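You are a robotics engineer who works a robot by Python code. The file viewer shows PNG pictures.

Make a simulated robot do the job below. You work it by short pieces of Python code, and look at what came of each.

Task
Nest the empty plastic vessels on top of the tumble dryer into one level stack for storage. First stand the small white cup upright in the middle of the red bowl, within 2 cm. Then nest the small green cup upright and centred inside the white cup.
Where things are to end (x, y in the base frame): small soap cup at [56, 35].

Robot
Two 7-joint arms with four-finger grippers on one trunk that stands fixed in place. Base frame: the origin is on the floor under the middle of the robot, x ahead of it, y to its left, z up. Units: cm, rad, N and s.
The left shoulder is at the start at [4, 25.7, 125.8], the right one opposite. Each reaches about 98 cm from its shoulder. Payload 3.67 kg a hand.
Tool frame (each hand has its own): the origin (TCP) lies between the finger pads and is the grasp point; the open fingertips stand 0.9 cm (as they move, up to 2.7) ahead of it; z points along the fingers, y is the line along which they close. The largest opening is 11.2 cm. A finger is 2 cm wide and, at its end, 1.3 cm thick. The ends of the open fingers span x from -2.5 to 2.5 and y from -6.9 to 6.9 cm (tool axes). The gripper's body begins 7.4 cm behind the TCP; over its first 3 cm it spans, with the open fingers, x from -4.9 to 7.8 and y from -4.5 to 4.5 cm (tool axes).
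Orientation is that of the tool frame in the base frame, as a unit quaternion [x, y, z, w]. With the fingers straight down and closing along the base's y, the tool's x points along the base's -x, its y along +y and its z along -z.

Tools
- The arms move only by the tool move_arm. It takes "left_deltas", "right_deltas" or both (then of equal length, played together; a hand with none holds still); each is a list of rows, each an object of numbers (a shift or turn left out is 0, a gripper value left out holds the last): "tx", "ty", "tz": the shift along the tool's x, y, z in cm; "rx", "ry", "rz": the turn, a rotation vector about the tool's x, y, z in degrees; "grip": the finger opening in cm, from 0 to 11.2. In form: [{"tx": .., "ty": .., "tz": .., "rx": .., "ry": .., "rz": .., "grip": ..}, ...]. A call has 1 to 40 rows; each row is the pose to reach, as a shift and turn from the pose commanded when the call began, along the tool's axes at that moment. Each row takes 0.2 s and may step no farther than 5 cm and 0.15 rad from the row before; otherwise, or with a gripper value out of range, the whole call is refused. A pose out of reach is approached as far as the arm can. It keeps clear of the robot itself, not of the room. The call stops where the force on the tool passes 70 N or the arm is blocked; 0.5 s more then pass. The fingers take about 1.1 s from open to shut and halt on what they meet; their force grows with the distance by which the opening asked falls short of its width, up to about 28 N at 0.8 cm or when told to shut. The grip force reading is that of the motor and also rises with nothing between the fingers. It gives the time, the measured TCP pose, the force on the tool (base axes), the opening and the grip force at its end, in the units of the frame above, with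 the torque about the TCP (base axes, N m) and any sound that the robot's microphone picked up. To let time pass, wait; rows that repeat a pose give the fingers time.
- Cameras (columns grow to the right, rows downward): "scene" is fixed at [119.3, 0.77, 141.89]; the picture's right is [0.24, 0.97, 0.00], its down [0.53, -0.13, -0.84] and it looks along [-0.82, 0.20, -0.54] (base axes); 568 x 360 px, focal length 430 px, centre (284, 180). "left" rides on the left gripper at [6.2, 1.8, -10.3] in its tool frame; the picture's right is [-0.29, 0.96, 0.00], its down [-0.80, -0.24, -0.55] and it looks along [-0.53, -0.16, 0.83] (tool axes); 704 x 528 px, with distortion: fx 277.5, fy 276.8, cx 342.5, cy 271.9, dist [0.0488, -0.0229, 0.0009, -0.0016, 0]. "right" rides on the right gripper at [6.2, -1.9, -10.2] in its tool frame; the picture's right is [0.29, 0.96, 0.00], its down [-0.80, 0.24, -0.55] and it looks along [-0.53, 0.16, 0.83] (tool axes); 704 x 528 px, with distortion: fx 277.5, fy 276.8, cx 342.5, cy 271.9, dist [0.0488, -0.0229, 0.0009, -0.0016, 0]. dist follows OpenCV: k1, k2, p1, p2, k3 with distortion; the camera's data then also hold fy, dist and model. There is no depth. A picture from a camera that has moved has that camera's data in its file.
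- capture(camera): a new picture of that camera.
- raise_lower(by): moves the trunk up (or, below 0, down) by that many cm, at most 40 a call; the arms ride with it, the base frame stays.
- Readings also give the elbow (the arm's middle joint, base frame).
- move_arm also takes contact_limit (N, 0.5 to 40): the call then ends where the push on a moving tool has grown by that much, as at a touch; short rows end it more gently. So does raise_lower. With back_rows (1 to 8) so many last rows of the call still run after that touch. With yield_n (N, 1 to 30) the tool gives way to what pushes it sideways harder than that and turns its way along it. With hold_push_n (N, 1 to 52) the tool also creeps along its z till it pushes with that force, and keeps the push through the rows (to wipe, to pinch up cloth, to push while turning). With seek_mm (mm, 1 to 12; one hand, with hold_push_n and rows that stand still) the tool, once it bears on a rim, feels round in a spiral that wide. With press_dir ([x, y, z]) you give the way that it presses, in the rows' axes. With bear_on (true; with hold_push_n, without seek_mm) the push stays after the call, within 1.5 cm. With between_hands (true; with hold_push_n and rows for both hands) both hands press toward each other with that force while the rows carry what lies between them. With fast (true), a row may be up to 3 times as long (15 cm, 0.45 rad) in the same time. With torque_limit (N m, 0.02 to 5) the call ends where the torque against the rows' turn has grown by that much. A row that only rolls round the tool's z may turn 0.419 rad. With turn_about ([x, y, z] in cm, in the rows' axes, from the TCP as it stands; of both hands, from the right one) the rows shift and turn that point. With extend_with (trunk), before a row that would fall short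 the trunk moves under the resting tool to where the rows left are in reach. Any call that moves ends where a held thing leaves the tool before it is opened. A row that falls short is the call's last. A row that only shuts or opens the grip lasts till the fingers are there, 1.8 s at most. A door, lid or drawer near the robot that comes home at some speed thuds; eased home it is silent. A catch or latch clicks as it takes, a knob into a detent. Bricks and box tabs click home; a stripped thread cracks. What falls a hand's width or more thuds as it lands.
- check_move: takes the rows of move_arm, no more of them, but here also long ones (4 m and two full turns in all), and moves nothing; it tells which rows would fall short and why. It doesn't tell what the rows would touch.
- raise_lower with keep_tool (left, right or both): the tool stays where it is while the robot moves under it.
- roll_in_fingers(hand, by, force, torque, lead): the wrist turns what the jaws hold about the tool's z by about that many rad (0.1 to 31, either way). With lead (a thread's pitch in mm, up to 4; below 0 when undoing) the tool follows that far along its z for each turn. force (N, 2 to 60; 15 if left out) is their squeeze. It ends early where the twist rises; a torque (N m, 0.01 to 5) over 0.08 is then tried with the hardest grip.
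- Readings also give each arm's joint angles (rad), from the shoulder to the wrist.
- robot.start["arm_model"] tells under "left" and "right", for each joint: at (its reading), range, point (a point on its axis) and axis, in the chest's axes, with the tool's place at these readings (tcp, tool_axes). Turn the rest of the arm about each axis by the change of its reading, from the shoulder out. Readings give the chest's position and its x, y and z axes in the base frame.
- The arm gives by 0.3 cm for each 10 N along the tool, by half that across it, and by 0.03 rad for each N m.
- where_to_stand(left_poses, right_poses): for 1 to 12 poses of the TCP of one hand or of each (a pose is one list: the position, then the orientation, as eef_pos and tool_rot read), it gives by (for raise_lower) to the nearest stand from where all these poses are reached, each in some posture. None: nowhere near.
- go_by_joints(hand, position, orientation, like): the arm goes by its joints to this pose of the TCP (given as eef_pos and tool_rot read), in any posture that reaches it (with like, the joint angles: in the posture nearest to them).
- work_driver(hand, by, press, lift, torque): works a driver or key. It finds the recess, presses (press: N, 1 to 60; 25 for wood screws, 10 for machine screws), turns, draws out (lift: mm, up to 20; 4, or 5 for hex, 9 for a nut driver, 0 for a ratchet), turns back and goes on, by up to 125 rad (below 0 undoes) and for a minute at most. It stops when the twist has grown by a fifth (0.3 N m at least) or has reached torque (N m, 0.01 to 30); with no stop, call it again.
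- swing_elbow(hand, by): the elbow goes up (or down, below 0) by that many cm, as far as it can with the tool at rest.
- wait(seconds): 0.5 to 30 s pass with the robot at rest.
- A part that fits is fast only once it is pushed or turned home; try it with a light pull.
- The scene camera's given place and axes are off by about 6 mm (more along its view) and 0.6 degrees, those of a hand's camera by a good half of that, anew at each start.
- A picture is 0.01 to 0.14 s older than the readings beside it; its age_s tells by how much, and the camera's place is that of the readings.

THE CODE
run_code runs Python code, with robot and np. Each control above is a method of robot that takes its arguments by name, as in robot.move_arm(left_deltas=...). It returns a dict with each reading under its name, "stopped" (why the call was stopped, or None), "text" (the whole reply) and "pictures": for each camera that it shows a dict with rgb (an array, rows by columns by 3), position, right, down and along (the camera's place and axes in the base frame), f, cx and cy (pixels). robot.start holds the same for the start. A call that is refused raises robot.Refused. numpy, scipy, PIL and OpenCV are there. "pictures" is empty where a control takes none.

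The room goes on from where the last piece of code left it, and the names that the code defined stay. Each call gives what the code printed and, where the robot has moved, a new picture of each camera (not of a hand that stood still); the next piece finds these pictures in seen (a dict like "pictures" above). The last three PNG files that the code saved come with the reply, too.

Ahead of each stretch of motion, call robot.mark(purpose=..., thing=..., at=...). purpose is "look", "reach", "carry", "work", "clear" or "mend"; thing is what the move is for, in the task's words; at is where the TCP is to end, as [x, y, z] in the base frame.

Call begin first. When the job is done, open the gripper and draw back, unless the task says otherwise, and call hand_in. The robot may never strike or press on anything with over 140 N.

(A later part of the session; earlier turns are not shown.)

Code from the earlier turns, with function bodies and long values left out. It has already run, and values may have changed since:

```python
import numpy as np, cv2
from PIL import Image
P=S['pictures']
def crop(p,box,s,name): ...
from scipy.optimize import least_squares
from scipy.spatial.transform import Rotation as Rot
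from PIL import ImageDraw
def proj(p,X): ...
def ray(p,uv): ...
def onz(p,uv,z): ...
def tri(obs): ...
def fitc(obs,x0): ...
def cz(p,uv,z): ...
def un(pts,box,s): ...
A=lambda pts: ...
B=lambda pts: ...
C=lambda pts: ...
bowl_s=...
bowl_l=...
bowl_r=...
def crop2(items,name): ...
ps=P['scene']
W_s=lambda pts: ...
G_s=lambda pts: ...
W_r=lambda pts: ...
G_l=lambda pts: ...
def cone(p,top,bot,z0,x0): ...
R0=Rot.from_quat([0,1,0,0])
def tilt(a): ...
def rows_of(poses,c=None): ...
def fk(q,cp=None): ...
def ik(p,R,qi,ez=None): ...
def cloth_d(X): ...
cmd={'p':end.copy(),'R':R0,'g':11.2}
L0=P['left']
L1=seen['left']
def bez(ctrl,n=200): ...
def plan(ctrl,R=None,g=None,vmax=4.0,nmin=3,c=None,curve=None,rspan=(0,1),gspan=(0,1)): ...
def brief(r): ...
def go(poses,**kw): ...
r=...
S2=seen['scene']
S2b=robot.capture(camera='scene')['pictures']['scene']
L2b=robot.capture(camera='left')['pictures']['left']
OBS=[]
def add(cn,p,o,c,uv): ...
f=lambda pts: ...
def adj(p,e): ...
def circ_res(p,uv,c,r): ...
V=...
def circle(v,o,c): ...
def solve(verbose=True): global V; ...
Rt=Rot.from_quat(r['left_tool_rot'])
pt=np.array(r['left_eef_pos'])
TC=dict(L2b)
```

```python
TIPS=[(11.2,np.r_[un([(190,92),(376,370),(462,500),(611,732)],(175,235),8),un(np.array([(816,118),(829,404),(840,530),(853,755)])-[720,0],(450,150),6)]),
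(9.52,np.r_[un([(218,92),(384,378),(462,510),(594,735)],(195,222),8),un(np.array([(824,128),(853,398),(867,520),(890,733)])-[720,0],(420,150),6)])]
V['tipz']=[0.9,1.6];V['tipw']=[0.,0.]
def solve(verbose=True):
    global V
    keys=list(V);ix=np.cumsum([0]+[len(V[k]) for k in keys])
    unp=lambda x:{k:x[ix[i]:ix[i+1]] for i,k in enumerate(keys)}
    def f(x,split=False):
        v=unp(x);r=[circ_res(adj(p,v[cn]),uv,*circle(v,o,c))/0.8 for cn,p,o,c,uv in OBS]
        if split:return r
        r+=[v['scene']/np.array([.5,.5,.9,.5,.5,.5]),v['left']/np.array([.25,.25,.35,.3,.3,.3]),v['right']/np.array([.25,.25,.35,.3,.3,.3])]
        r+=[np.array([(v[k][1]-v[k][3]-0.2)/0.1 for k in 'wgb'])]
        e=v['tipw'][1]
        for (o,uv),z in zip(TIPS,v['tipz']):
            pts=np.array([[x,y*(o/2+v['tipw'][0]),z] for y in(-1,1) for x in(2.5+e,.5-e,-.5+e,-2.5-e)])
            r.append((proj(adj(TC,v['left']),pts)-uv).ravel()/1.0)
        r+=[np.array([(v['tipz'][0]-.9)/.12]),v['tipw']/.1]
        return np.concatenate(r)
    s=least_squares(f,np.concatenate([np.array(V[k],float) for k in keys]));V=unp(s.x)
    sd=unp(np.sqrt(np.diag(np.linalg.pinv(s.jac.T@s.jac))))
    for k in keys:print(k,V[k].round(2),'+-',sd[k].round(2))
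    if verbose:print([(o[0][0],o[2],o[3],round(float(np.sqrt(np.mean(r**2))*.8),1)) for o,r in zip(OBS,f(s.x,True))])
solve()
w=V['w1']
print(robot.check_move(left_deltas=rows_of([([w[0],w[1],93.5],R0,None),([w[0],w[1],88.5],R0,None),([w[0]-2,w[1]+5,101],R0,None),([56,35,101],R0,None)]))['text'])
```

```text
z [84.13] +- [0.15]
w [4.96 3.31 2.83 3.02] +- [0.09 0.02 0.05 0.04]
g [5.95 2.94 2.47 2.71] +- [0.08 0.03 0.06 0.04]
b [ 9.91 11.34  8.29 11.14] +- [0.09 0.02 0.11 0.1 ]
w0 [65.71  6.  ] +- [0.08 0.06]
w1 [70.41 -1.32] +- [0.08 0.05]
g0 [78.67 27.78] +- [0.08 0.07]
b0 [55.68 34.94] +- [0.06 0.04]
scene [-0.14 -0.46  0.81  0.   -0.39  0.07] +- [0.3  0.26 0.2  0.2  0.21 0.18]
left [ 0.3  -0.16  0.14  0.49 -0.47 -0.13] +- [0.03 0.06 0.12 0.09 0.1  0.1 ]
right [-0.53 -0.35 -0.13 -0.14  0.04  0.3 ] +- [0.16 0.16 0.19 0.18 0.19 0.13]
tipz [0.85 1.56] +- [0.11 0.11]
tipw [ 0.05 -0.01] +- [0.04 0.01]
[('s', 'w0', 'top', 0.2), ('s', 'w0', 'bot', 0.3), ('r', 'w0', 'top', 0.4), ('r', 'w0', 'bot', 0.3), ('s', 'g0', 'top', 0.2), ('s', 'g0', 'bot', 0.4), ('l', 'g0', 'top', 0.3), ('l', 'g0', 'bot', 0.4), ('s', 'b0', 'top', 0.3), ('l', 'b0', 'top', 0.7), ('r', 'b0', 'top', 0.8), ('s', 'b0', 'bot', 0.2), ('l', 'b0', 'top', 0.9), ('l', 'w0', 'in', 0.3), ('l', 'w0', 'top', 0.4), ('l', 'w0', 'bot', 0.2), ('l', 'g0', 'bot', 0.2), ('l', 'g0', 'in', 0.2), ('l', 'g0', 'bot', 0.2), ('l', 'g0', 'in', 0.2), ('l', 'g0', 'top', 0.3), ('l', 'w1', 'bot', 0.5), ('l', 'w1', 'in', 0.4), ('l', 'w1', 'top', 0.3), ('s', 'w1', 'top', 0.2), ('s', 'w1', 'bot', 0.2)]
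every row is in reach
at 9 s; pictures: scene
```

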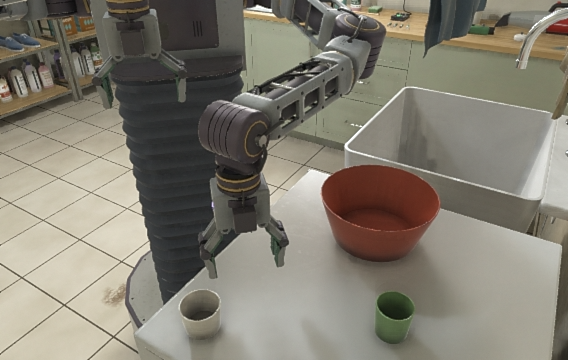

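```python
tg=np.array([70.35,-1.35,89.0])
robot.mark(purpose="reach",thing="small white cup",at=tg.tolist())
r=go(plan([tg+[0,0,5.5],tg+[0,0,5],tg],vmax=2.4))
L3=robot.capture(camera='left')['pictures']['left']
def overlay(p,cn,objs,box,s,name,extra=()):
    im=Image.fromarray(p['rgb']).crop(box);im=im.resize((im.width*s,im.height*s),Image.BICUBIC);d=ImageDraw.Draw(im)
    t=np.linspace(0,2*np.pi,48,endpoint=False)
    for c,rr in [circle(V,o,c) for o,c in objs]+list(extra):
        uv=(proj(adj(p,V[cn]),np.c_[c[0]+rr*np.cos(t),c[1]+rr*np.sin(t),np.full(len(t),c[2])])-box[:2])*s
        for u,v in uv:d.ellipse([u-1.5,v-1.5,u+1.5,v+1.5],fill=(0,80,255))
    im.save(name)
overlay(L3,'left',[('w1','top'),('w1','bot')],(200,110,500,360),4,'a.png')
```

```text
clock 12.0
stopped None
left_eef_pos [70.39, -1.53, 88.91]
left_tool_rot [0.0, 1.0, 0.001, 0.002]
left_wrist_force [-1.4, 0.8, 0.1]
left_torque [-0.01, 0.04, -0.01]
left_opening 9.52
left_grip_force 0.1
left_joint angles [1.3, 0.0, -1.429, 0.728, 1.278, -1.457, 0.726]
left_elbow [38.23, 22.67, 116.95]
chest position [0.62, -0.05, 125.77]
>> left joints allow a turn about the tool's z of: [3.665, -2.269]
at 12 s; pictures: scene, left, a.png
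```

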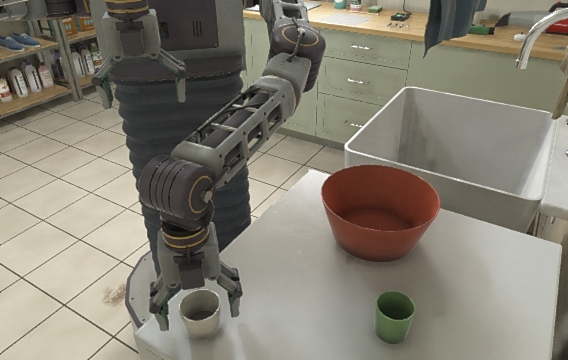

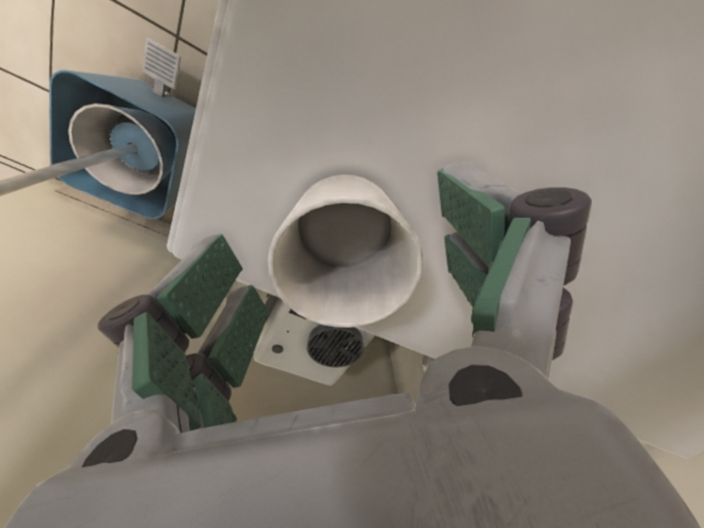

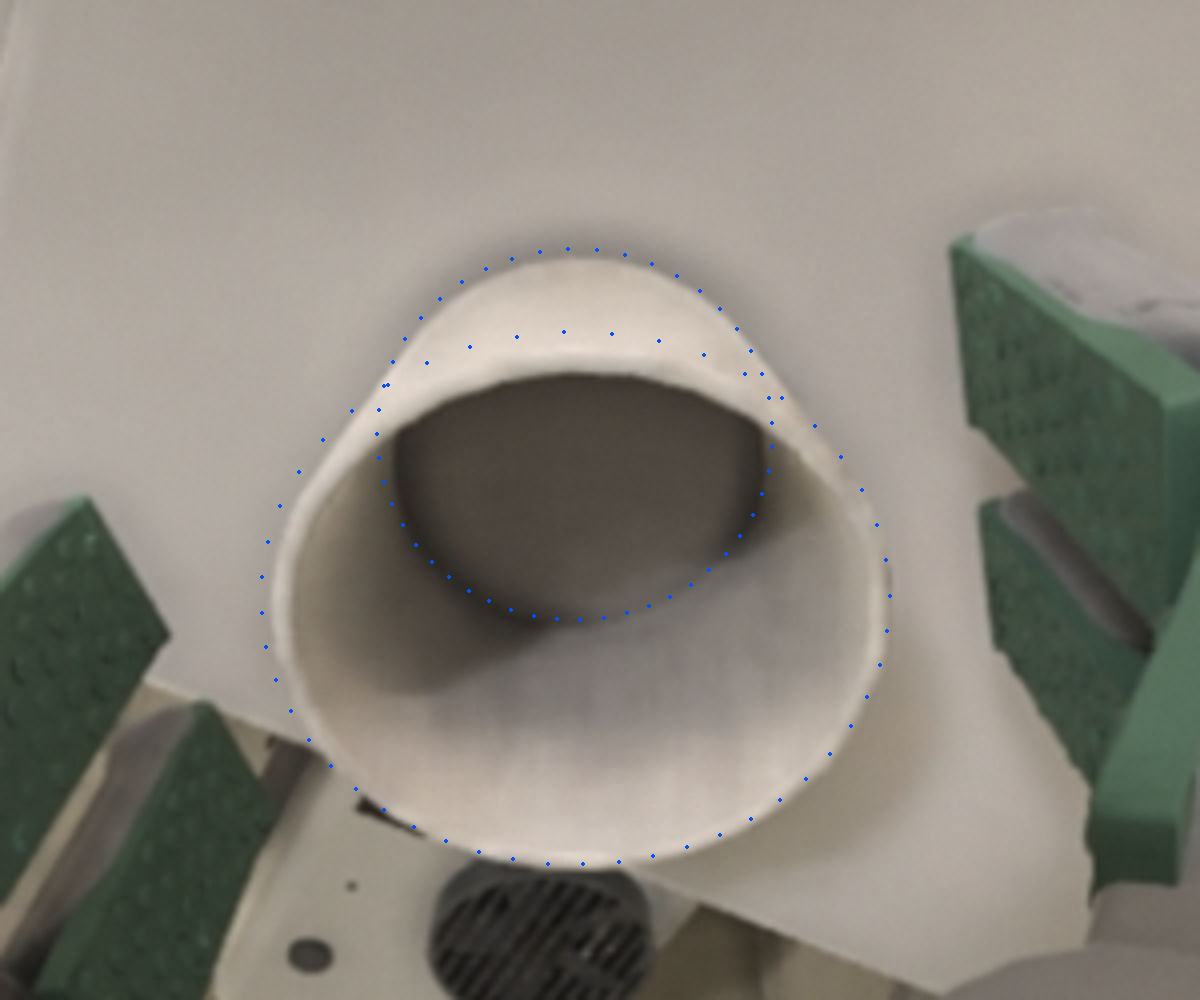

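```python
f=lambda pts:un(pts,(200,110),4)
add('left',L3,'w1','in',f([(292,600),(315,510),(395,432),(490,385),(590,372),(690,392),(765,428),(868,590)]))
add('left',L3,'w1','top',f([(272,620),(295,715),(370,802),(470,852),(575,868),(700,845),(810,775),(870,685),(888,590)]))
add('left',L3,'w1','bot',f([(430,318),(500,272),(580,256),(660,271),(720,311)]))
solve(False)
robot.mark(purpose="reach",thing="small white cup",at=tg.tolist())
r=go([(cmd['p'],cmd['R'],5.95)])
L4=robot.capture(camera='left')['pictures']['left']
overlay(L4,'left',[('w1','top'),('w1','bot')],(200,110,500,360),4,'a.png')
```

```text
z [84.08] +- [0.14]
w [4.95 3.29 2.86 3.05] +- [0.07 0.02 0.03 0.02]
g [5.97 2.94 2.46 2.71] +- [0.07 0.03 0.06 0.04]
b [ 9.94 11.35  8.29 11.15] +- [0.08 0.02 0.11 0.1 ]
w0 [65.79  5.99] +- [0.07 0.05]
w1 [70.53 -1.33] +- [0.05 0.02]
g0 [78.71 27.84] +- [0.07 0.06]
b0 [55.7  34.96] +- [0.06 0.04]
scene [-0.15 -0.47  0.71 -0.05 -0.4  -0.1 ] +- [0.3  0.26 0.18 0.19 0.21 0.14]
left [ 0.28 -0.16  0.15  0.45 -0.39 -0.15] +- [0.03 0.06 0.12 0.09 0.09 0.09]
right [-0.57 -0.33 -0.15 -0.14  0.04  0.28] +- [0.15 0.16 0.18 0.18 0.19 0.13]
tipz [0.85 1.56] +- [0.11 0.11]
tipw [ 0.05 -0.01] +- [0.04 0.01]
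clock 12.8
stopped None
left_eef_pos [70.39, -1.57, 88.92]
left_tool_rot [0.001, 1.0, 0.002, 0.001]
left_wrist_force [0.1, 0.1, 0.4]
left_torque [0.05, -0.01, 0.01]
left_opening 6.27
left_grip_force 7.7
left_joint angles [1.302, -0.003, -1.428, 0.723, 1.279, -1.459, 0.724]
left_elbow [37.87, 22.4, 117.13]
chest position [0.62, -0.05, 125.77]
>> left joints allow a turn about the tool's z of: [3.665, -2.269]
at 13 s; pictures: scene, left, a.png
```

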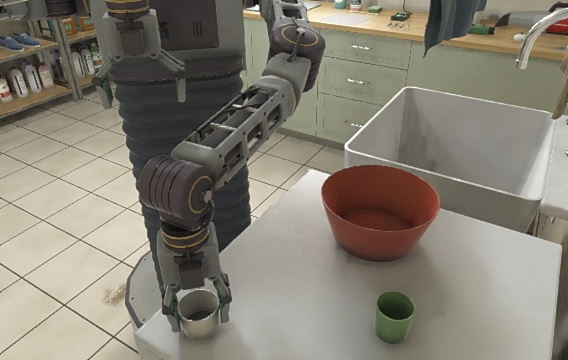

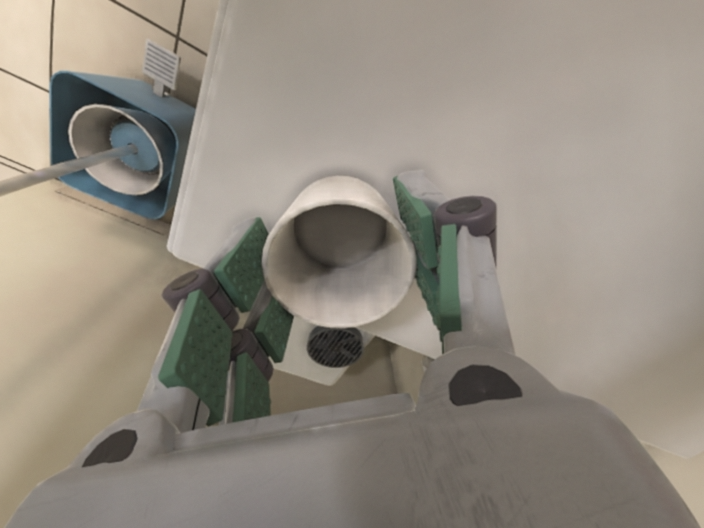

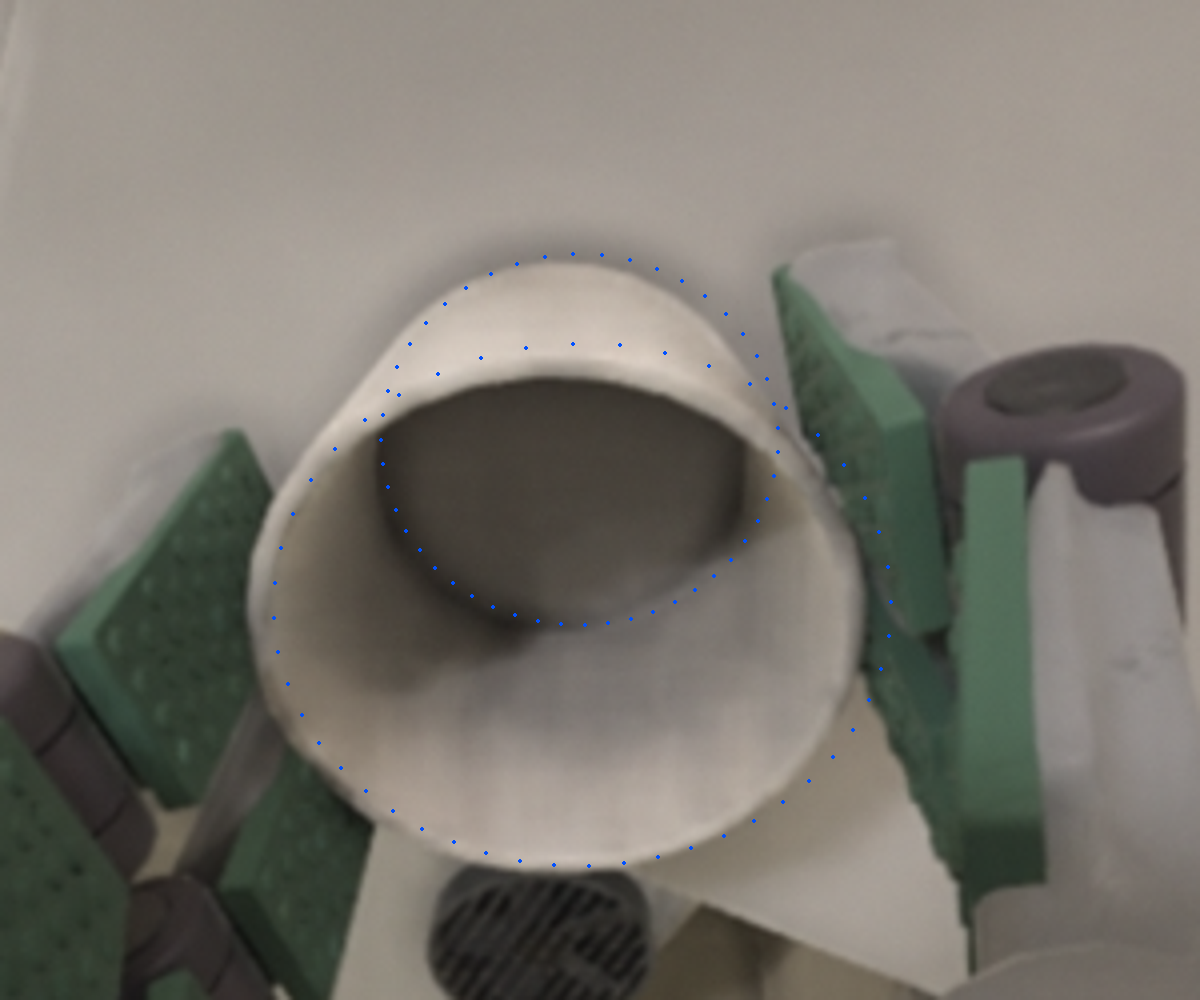

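```python
def tipz(uv,y):
    c=adj(TC,V['left']);d=ray(c,uv)[0];t=(2.5-c['position'][0])/d[0];t2=(y-c['position'][1])/d[1]
    return (c['position']+d*t).round(2),(c['position']+d*t2).round(2)
print(tipz(f([(240,428)]),-3.19),tipz(f([(772,275)]),3.19))
p0=cmd['p'];ab=np.array([55.7,35.0,100.5])
ctrl=[p0+[0,0,11],[66,8,105],[57.5,30,103],ab]
pl=plan(ctrl,vmax=4.5)
for p,_,_ in pl:print(p.round(1),round(np.linalg.norm(p[:2]-V['b0']),1))
t=robot.check_move(left_deltas=rows_of(pl))['text'];print(t)
if 'every row' in t:
    robot.mark(purpose="carry",thing="small white cup",at=[55.7,35.0,89.2])
    r=go(pl)
    L5=robot.capture(camera='left')['pictures']['left']
    overlay(L5,'left',[('b0','top'),('b0','bot')],(0,0,704,528),2,'a.png')
```

```text
(array([ 2.5 , -3.17,  2.42]), array([ 2.49, -3.19,  2.47])) (array([2.5 , 3.14, 2.27]), array([2.32, 3.19, 2.88]))
[70.3 -1.3 89.5] 39.1
[70.3 -1.2 91. ] 39.0
[70.1 -0.7 93.2] 38.5
[69.5  0.6 95.8] 37.1
[68.5  2.9 98.2] 34.6
[ 67.2   6.  100.1] 31.1
[ 65.6   9.7 101.4] 27.2
[ 64.   13.6 102.2] 22.9
[ 62.4  17.6 102.6] 18.6
[ 60.9  21.5 102.6] 14.4
[ 59.5  25.2 102.5] 10.5
[ 58.2  28.4 102.1] 7.0
[ 57.1  31.1 101.7] 4.1
[ 56.4  33.2 101.1] 1.8
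[ 55.9  34.5 100.7] 0.4
[ 55.7  35.  100.5] 0.0
every row is in reach
clock 17.1
stopped None
left_eef_pos [55.66, 35.13, 100.7]
left_tool_rot [-0.001, 1.0, 0.001, -0.001]
left_wrist_force [-0.4, -0.4, -0.8]
left_torque [0.0, 0.0, 0.03]
left_opening 6.27
left_grip_force 7.7
left_joint angles [1.306, 1.134, -1.314, 1.791, 1.463, -1.611, 0.639]
left_elbow [21.32, 56.25, 122.08]
chest position [0.61, 0.24, 125.68]
>> left joints allow a turn about the tool's z of: [3.491, -2.269]
at 17 s; pictures: scene, left, a.png
```

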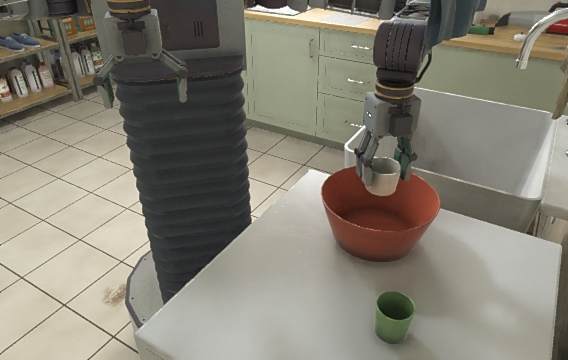

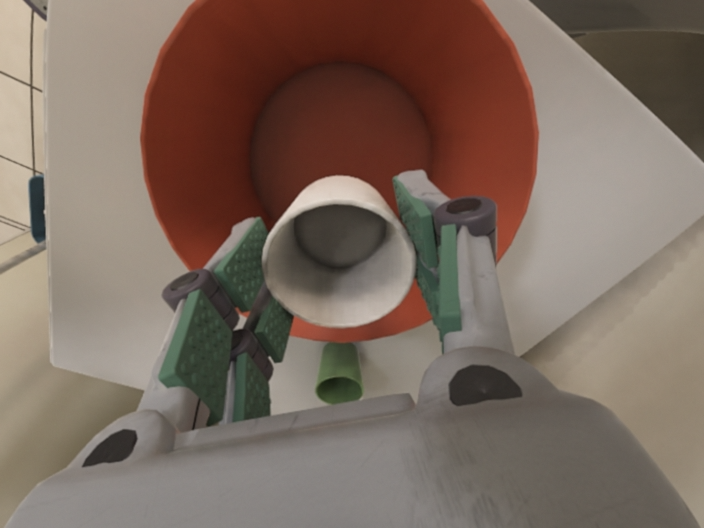

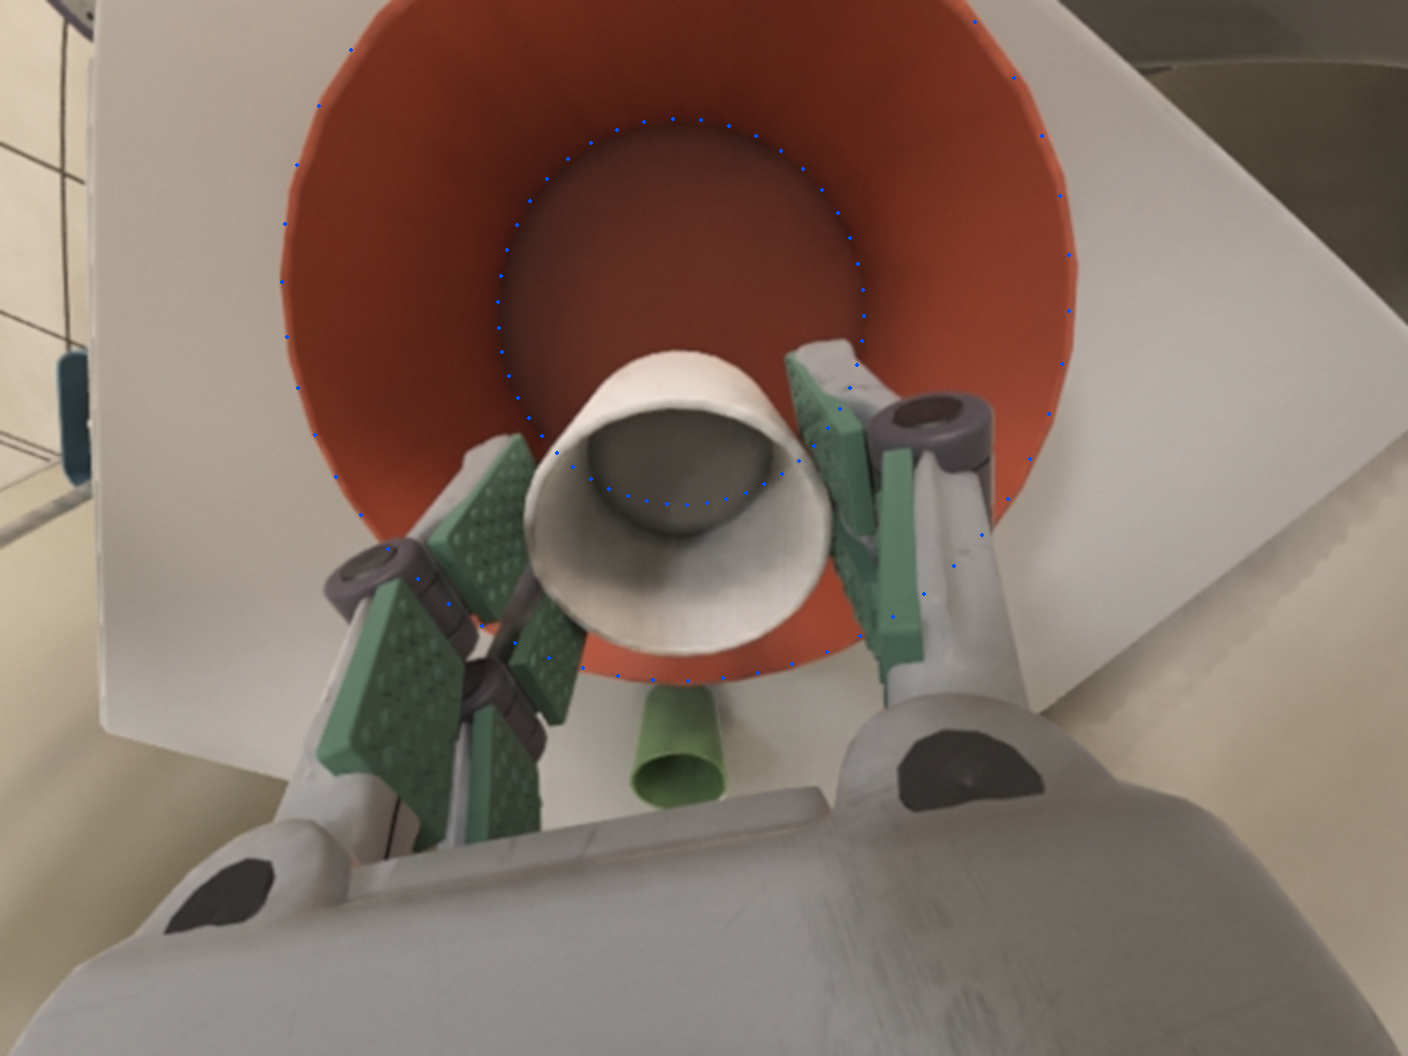

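```python
robot.mark(purpose="carry",thing="small white cup",at=[55.65,34.95,89.2])
r=go(plan([[55.65,34.92,90.3]],vmax=2.8))
if not r['stopped']:
    p=cmd['p'].copy()
    r=go([(p-[0,0,d],R0,None) for d in (0.35,0.65,0.85,1.0,1.12,1.24,1.36,1.48,1.6)],contact_limit=2.5)
L6=robot.capture(camera='left')['pictures']['left']
overlay(L6,'left',[('b0','top'),('b0','bot')],(0,0,704,528),2,'a.png')
```

```text
clock 18.6
stopped None
left_eef_pos [55.55, 35.02, 90.23]
left_tool_rot [-0.001, 1.0, 0.0, 0.0]
left_wrist_force [1.5, 0.8, -1.1]
left_torque [-0.02, 0.02, 0.01]
left_opening 6.27
left_grip_force 8.4
left_joint angles [1.189, 1.108, -1.407, 1.742, 1.37, -1.421, 0.634]
left_elbow [21.52, 55.56, 119.34]
chest position [0.49, 0.17, 125.57]
>> left joints allow a turn about the tool's z of: [3.491, -2.269]
clock 20.2
stopped stopped in row 5 (left hand): the force on the tool changed by as much as was asked; the commanded pose now lies on the row's line, as far along as the tool got
left_eef_pos [55.56, 35.0, 89.41]
left_tool_rot [-0.001, 1.0, 0.0, 0.0]
left_wrist_force [0.1, 0.4, 0.5]
left_torque [0.01, 0.03, -0.02]
left_opening 6.27
left_grip_force 7.9
left_joint angles [1.176, 1.103, -1.408, 1.735, 1.361, -1.407, 0.634]
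left_elbow [21.48, 55.47, 118.79]
chest position [0.48, 0.17, 125.58]
>> left joints allow a turn about the tool's z of: [3.491, -2.269]
>> stopped in row 5 (left hand): the force on the tool changed by as much as was asked; the commanded pose now lies on the row's line, as far along as the tool got
at 20 s; pictures: scene, left, a.png
```

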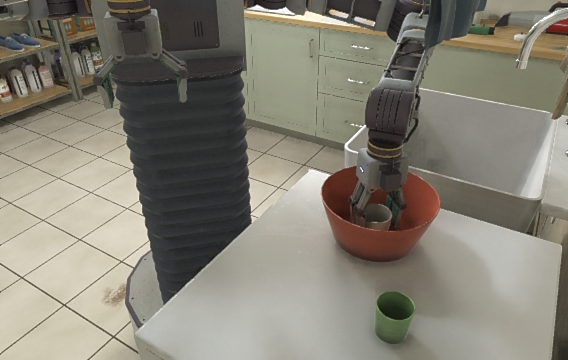

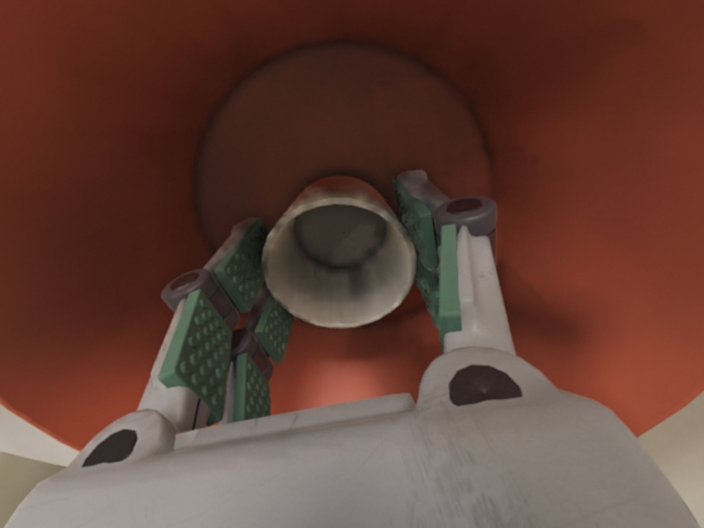

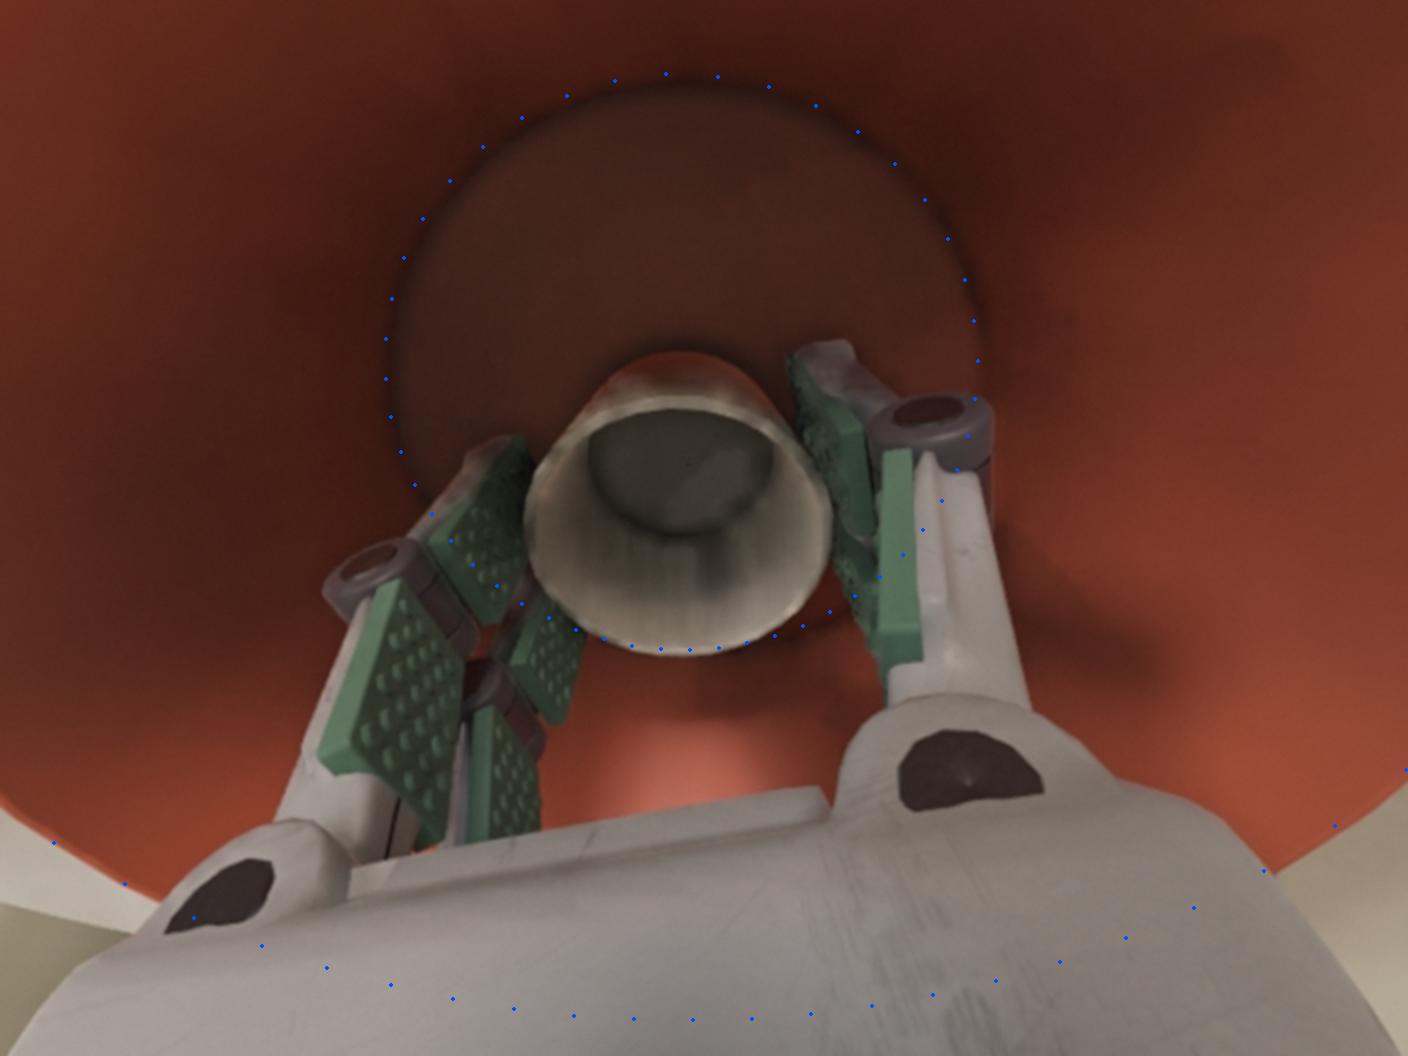

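```python
cmd['p']=np.array([55.65,34.92,89.41]);cmd['R']=R0
robot.mark(purpose="clear",thing="small white cup",at=[55.65,34.92,89.4])
r=go([(cmd['p'],R0,8.6)])
L7=robot.capture(camera='left')['pictures']['left'];S7=robot.capture(camera='scene')['pictures']['scene']
V['w2']=np.array([55.73,35.0,0.45])
overlay(L7,'left',[('w2','top'),('w2','in'),('w2','bot')],(200,110,500,360),4,'a.png')
overlay(S7,'scene',[('w2','top'),('b0','top'),('g0','top')],(300,150,460,360),5,'b.png')
```

```text
clock 20.7
stopped None
left_eef_pos [55.54, 35.02, 89.43]
left_tool_rot [-0.001, 1.0, -0.001, 0.0]
left_wrist_force [-0.3, 0.4, -0.2]
left_torque [-0.03, 0.05, -0.01]
left_opening 8.61
left_grip_force 0.0
left_joint angles [1.176, 1.103, -1.408, 1.733, 1.363, -1.408, 0.632]
left_elbow [21.32, 55.51, 119.21]
chest position [0.47, 0.16, 125.58]
>> left joints allow a turn about the tool's z of: [3.491, -2.269]
at 21 s; pictures: scene, left, a.png, b.png
```

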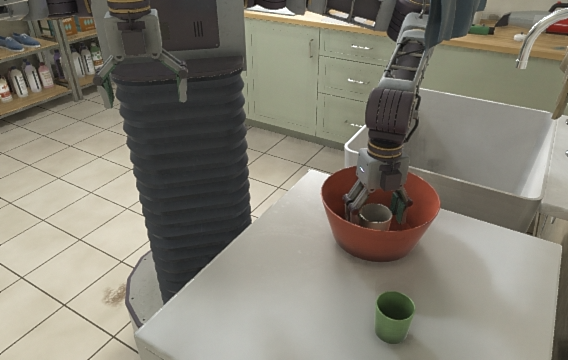

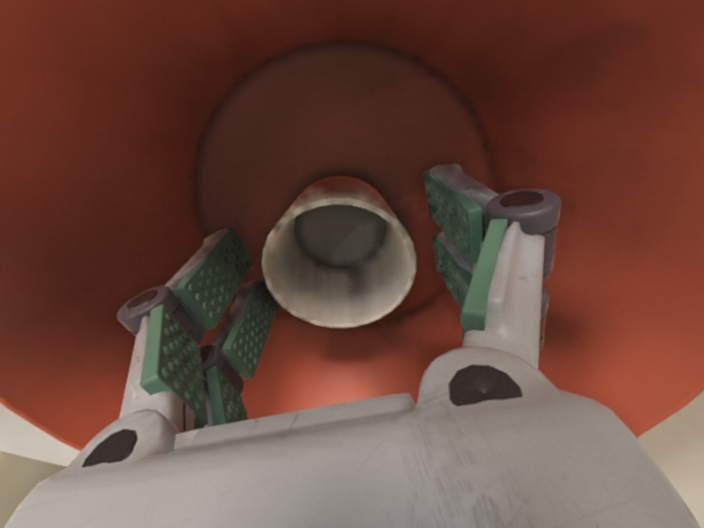

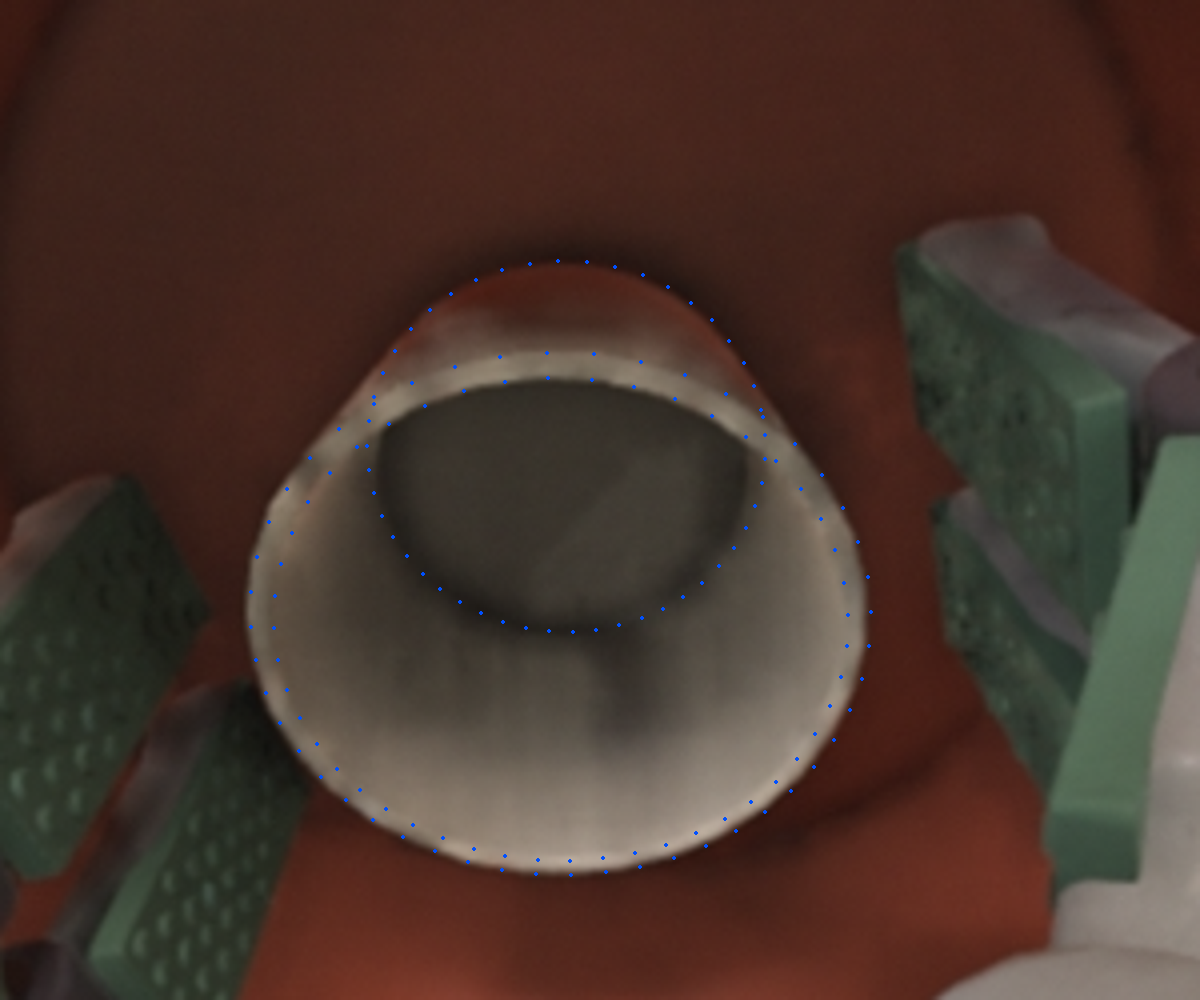

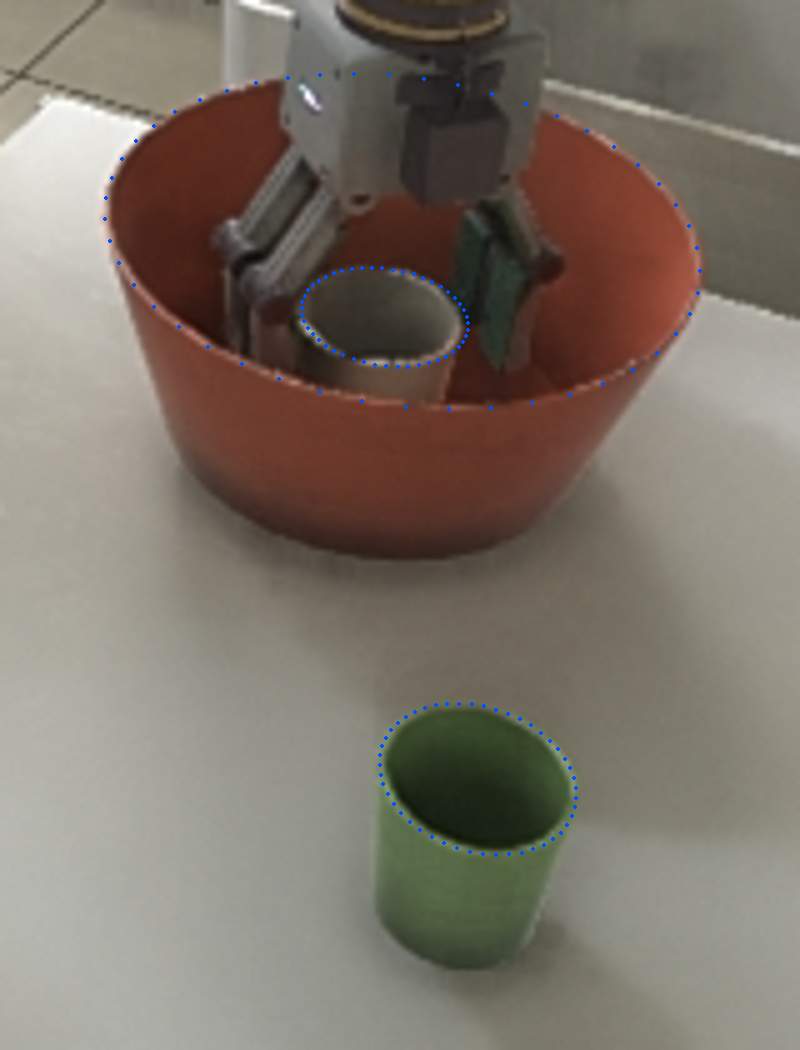

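```python
f=lambda pts:un(pts,(200,110),4)
add('left',L7,'w2','top',f([(246,610),(270,505),(330,435),(430,375),(555,350),(690,380),(790,445),(850,530),(868,615),(835,735),(740,826),(560,873),(405,836),(298,750)]))
add('left',L7,'w2','in',f([(385,430),(465,392),(555,379),(650,390),(742,436)]))
add('left',L7,'w2','bot',f([(430,308),(500,270),(560,262),(630,274),(690,304)]))
R5=tilt(5);zt=R5.as_matrix()[:,2]
gr=np.r_[V['g0'],V['z'][0]+V['g'][0]]-1.45*zt
pre=gr+[0,0,2.5]
p0=cmd['p']
curve=np.r_[bez([p0,p0+[0,0,8],p0+[0.5,-0.2,9.4],[63,32.5,98.8]]),bez([[63,32.5,98.8],[74,29,98.8],pre+[0,0,5.5],pre])[1:]]
pl=plan(None,R=R5,g=8.6,vmax=4.0,curve=curve,rspan=(0.2,0.9))
def rimd(X):
    X=np.atleast_2d(X);return np.hypot(np.linalg.norm(X[:,:2]-V['b0'],axis=1)-11.35,X[:,2]-94.05)
for p,R,g in pl:
    pts=p+R.apply([[x,y,z] for x in(-2.5,0,2.5) for y in(-5.8,-4.3,4.3,5.8) for z in (1.9,0,-2)])
    print(p.round(1),round(rimd(pts).min(),1),cloth_d(p-22.2*R.as_matrix()[:,2]).round(0))
t=robot.check_move(left_deltas=rows_of(pl))['text'];print(t)
if 'every row' in t:
    robot.mark(purpose="reach",thing="small green cup",at=gr.round(1).tolist())
    r=go(pl)
    L8=robot.capture(camera='left')['pictures']['left']
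    overlay(L8,'left',[('g0','top'),('g0','in'),('g0','bot')],(240,110,440,310),5,'a.png')
```

```text
[55.7 34.9 90. ] 5.4 [36. 25. 19. 17. 15.]
[55.7 34.9 91.6] 5.0 [35. 24. 18. 16. 14.]
[55.8 34.9 94. ] 4.9 [33. 22. 16. 14. 12.]
[56.6 34.6 96.9] 4.4 [31. 19. 14. 12. 10.]
[59.5 33.6 98.6] 3.2 [28. 17. 12. 10.  8.]
[63.1 32.5 98.8] 2.9 [25. 15. 11.  8.  6.]
[66.8 31.3 98.8] 2.8 [22. 13.  9.  7.  5.]
[70.5 30.2 98.8] 2.9 [19. 12.  8.  6.  5.]
[73.9 29.2 98.6] 5.1 [17. 11.  8.  6.  6.]
[76.7 28.3 97.9] 7.5 [16. 12.  8.  7.  9.]
[78.3 27.9 96.1] 8.9 [17. 13. 10.  9. 11.]
[78.6 27.8 94.6] 9.1 [18. 15. 11. 10. 12.]
[78.6 27.8 94. ] 9.1 [19. 15. 12. 11. 13.]
every row is in reach
clock 24.5
stopped None
left_eef_pos [78.55, 27.64, 93.91]
left_tool_rot [0.001, 0.999, -0.001, 0.042]
left_wrist_force [0.3, -0.2, -0.5]
left_torque [0.01, 0.02, 0.01]
left_opening 8.61
left_grip_force 0.1
left_joint angles [1.361, 0.401, -1.342, 0.717, 1.309, -1.435, 0.302]
left_elbow [37.12, 36.49, 119.32]
chest position [0.69, -0.04, 125.63]
>> left joints allow a turn about the tool's z of: [3.142, -2.618]
at 24 s; pictures: scene, left, a.png
```

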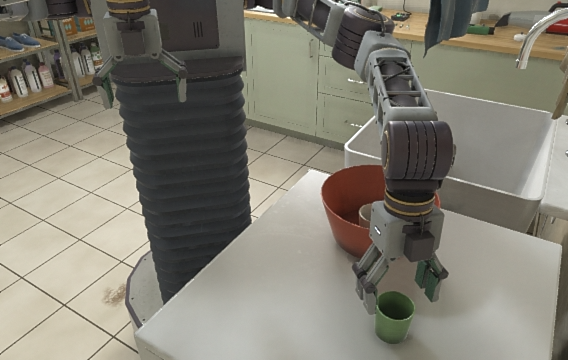

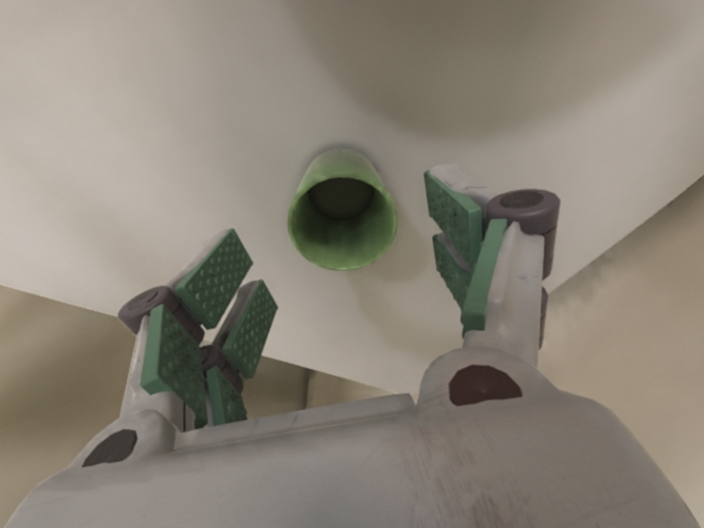

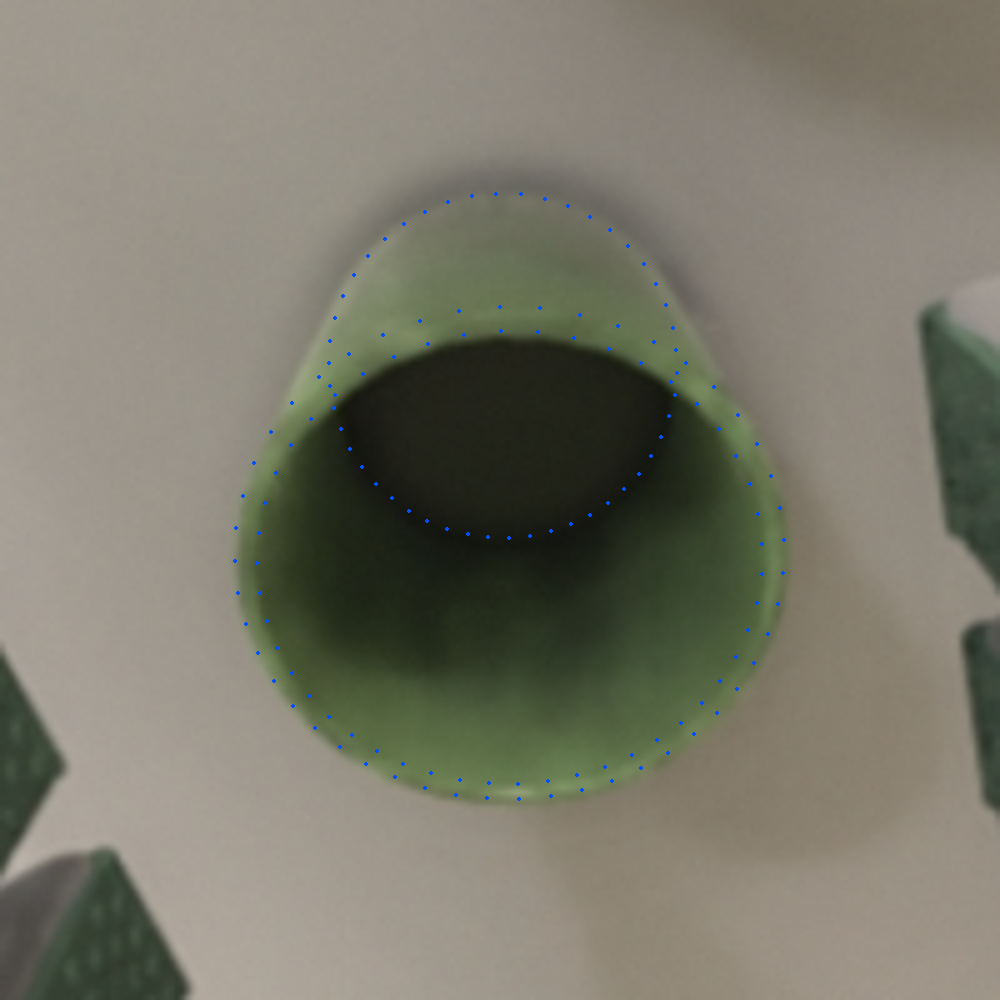

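```python
f=lambda pts:un(pts,(240,110),5)
add('left',L8,'g0','top',f([(237,555),(262,455),(255,650),(325,740),(420,790),(515,805),(640,773),(740,692),(789,560),(765,450)]))
add('left',L8,'g0','in',f([(335,408),(410,360),(510,337),(600,350),(675,392)]))
add('left',L8,'g0','bot',f([(375,247),(435,206),(510,192),(590,212),(640,255)]))
solve(False)
off=np.array(r['left_eef_pos'])-cmd['p']
gr=np.r_[V['g0'],V['z'][0]+V['g'][0]]-1.45*zt
print(gr,off)
robot.mark(purpose="reach",thing="small green cup",at=gr.round(1).tolist())
pl=plan([gr-off],g=7.6,nmin=4)
pl+=[(gr-off,R5,5.15)]
r=go(pl)
L9=robot.capture(camera='left')['pictures']['left'];S9=robot.capture(camera='scene')['pictures']['scene']
r9=r
overlay(L9,'left',[('g0','top'),('g0','in'),('g0','bot')],(220,120,460,330),5,'a.png')
crop(S9,(345,250,455,355),9,'b.png')
```

```text
z [84.14] +- [0.13]
w [4.91 3.29 2.87 3.05] +- [0.06 0.01 0.03 0.01]
g [5.93 2.96 2.51 2.69] +- [0.05 0.01 0.03 0.02]
b [ 9.91 11.36  8.33 11.16] +- [0.06 0.02 0.1  0.1 ]
w0 [65.8  6. ] +- [0.06 0.05]
w1 [70.52 -1.33] +- [0.05 0.02]
g0 [78.76 27.86] +- [0.05 0.02]
b0 [55.72 34.98] +- [0.06 0.03]
scene [-0.1  -0.46  0.61 -0.02 -0.41 -0.03] +- [0.29 0.26 0.13 0.19 0.2  0.14]
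left [ 0.26 -0.17  0.13  0.42 -0.35 -0.1 ] +- [0.02 0.06 0.11 0.06 0.05 0.05]
right [-0.57 -0.33 -0.16 -0.15  0.05  0.3 ] +- [0.15 0.16 0.18 0.18 0.19 0.12]
tipz [0.84 1.55] +- [0.11 0.11]
tipw [ 0.05 -0.01] +- [0.04 0.01]
w2 [55.74 34.96  0.41] +- [0.05 0.02 0.04]
[78.63036258 27.85892803 91.50703508] [-0.03755602 -0.19707057 -0.08669067]
clock 26.8
stopped None
left_eef_pos [78.65, 28.09, 91.57]
left_tool_rot [0.001, 0.999, -0.002, 0.043]
left_wrist_force [-0.8, -0.1, 1.6]
left_torque [0.03, 0.03, 0.0]
left_opening 5.63
left_grip_force 16.6
left_joint angles [1.332, 0.38, -1.335, 0.668, 1.299, -1.395, 0.276]
left_elbow [36.99, 35.85, 118.28]
chest position [0.68, -0.05, 125.63]
>> left joints allow a turn about the tool's z of: [3.142, -2.793]
at 27 s; pictures: scene, left, a.png, b.png
```

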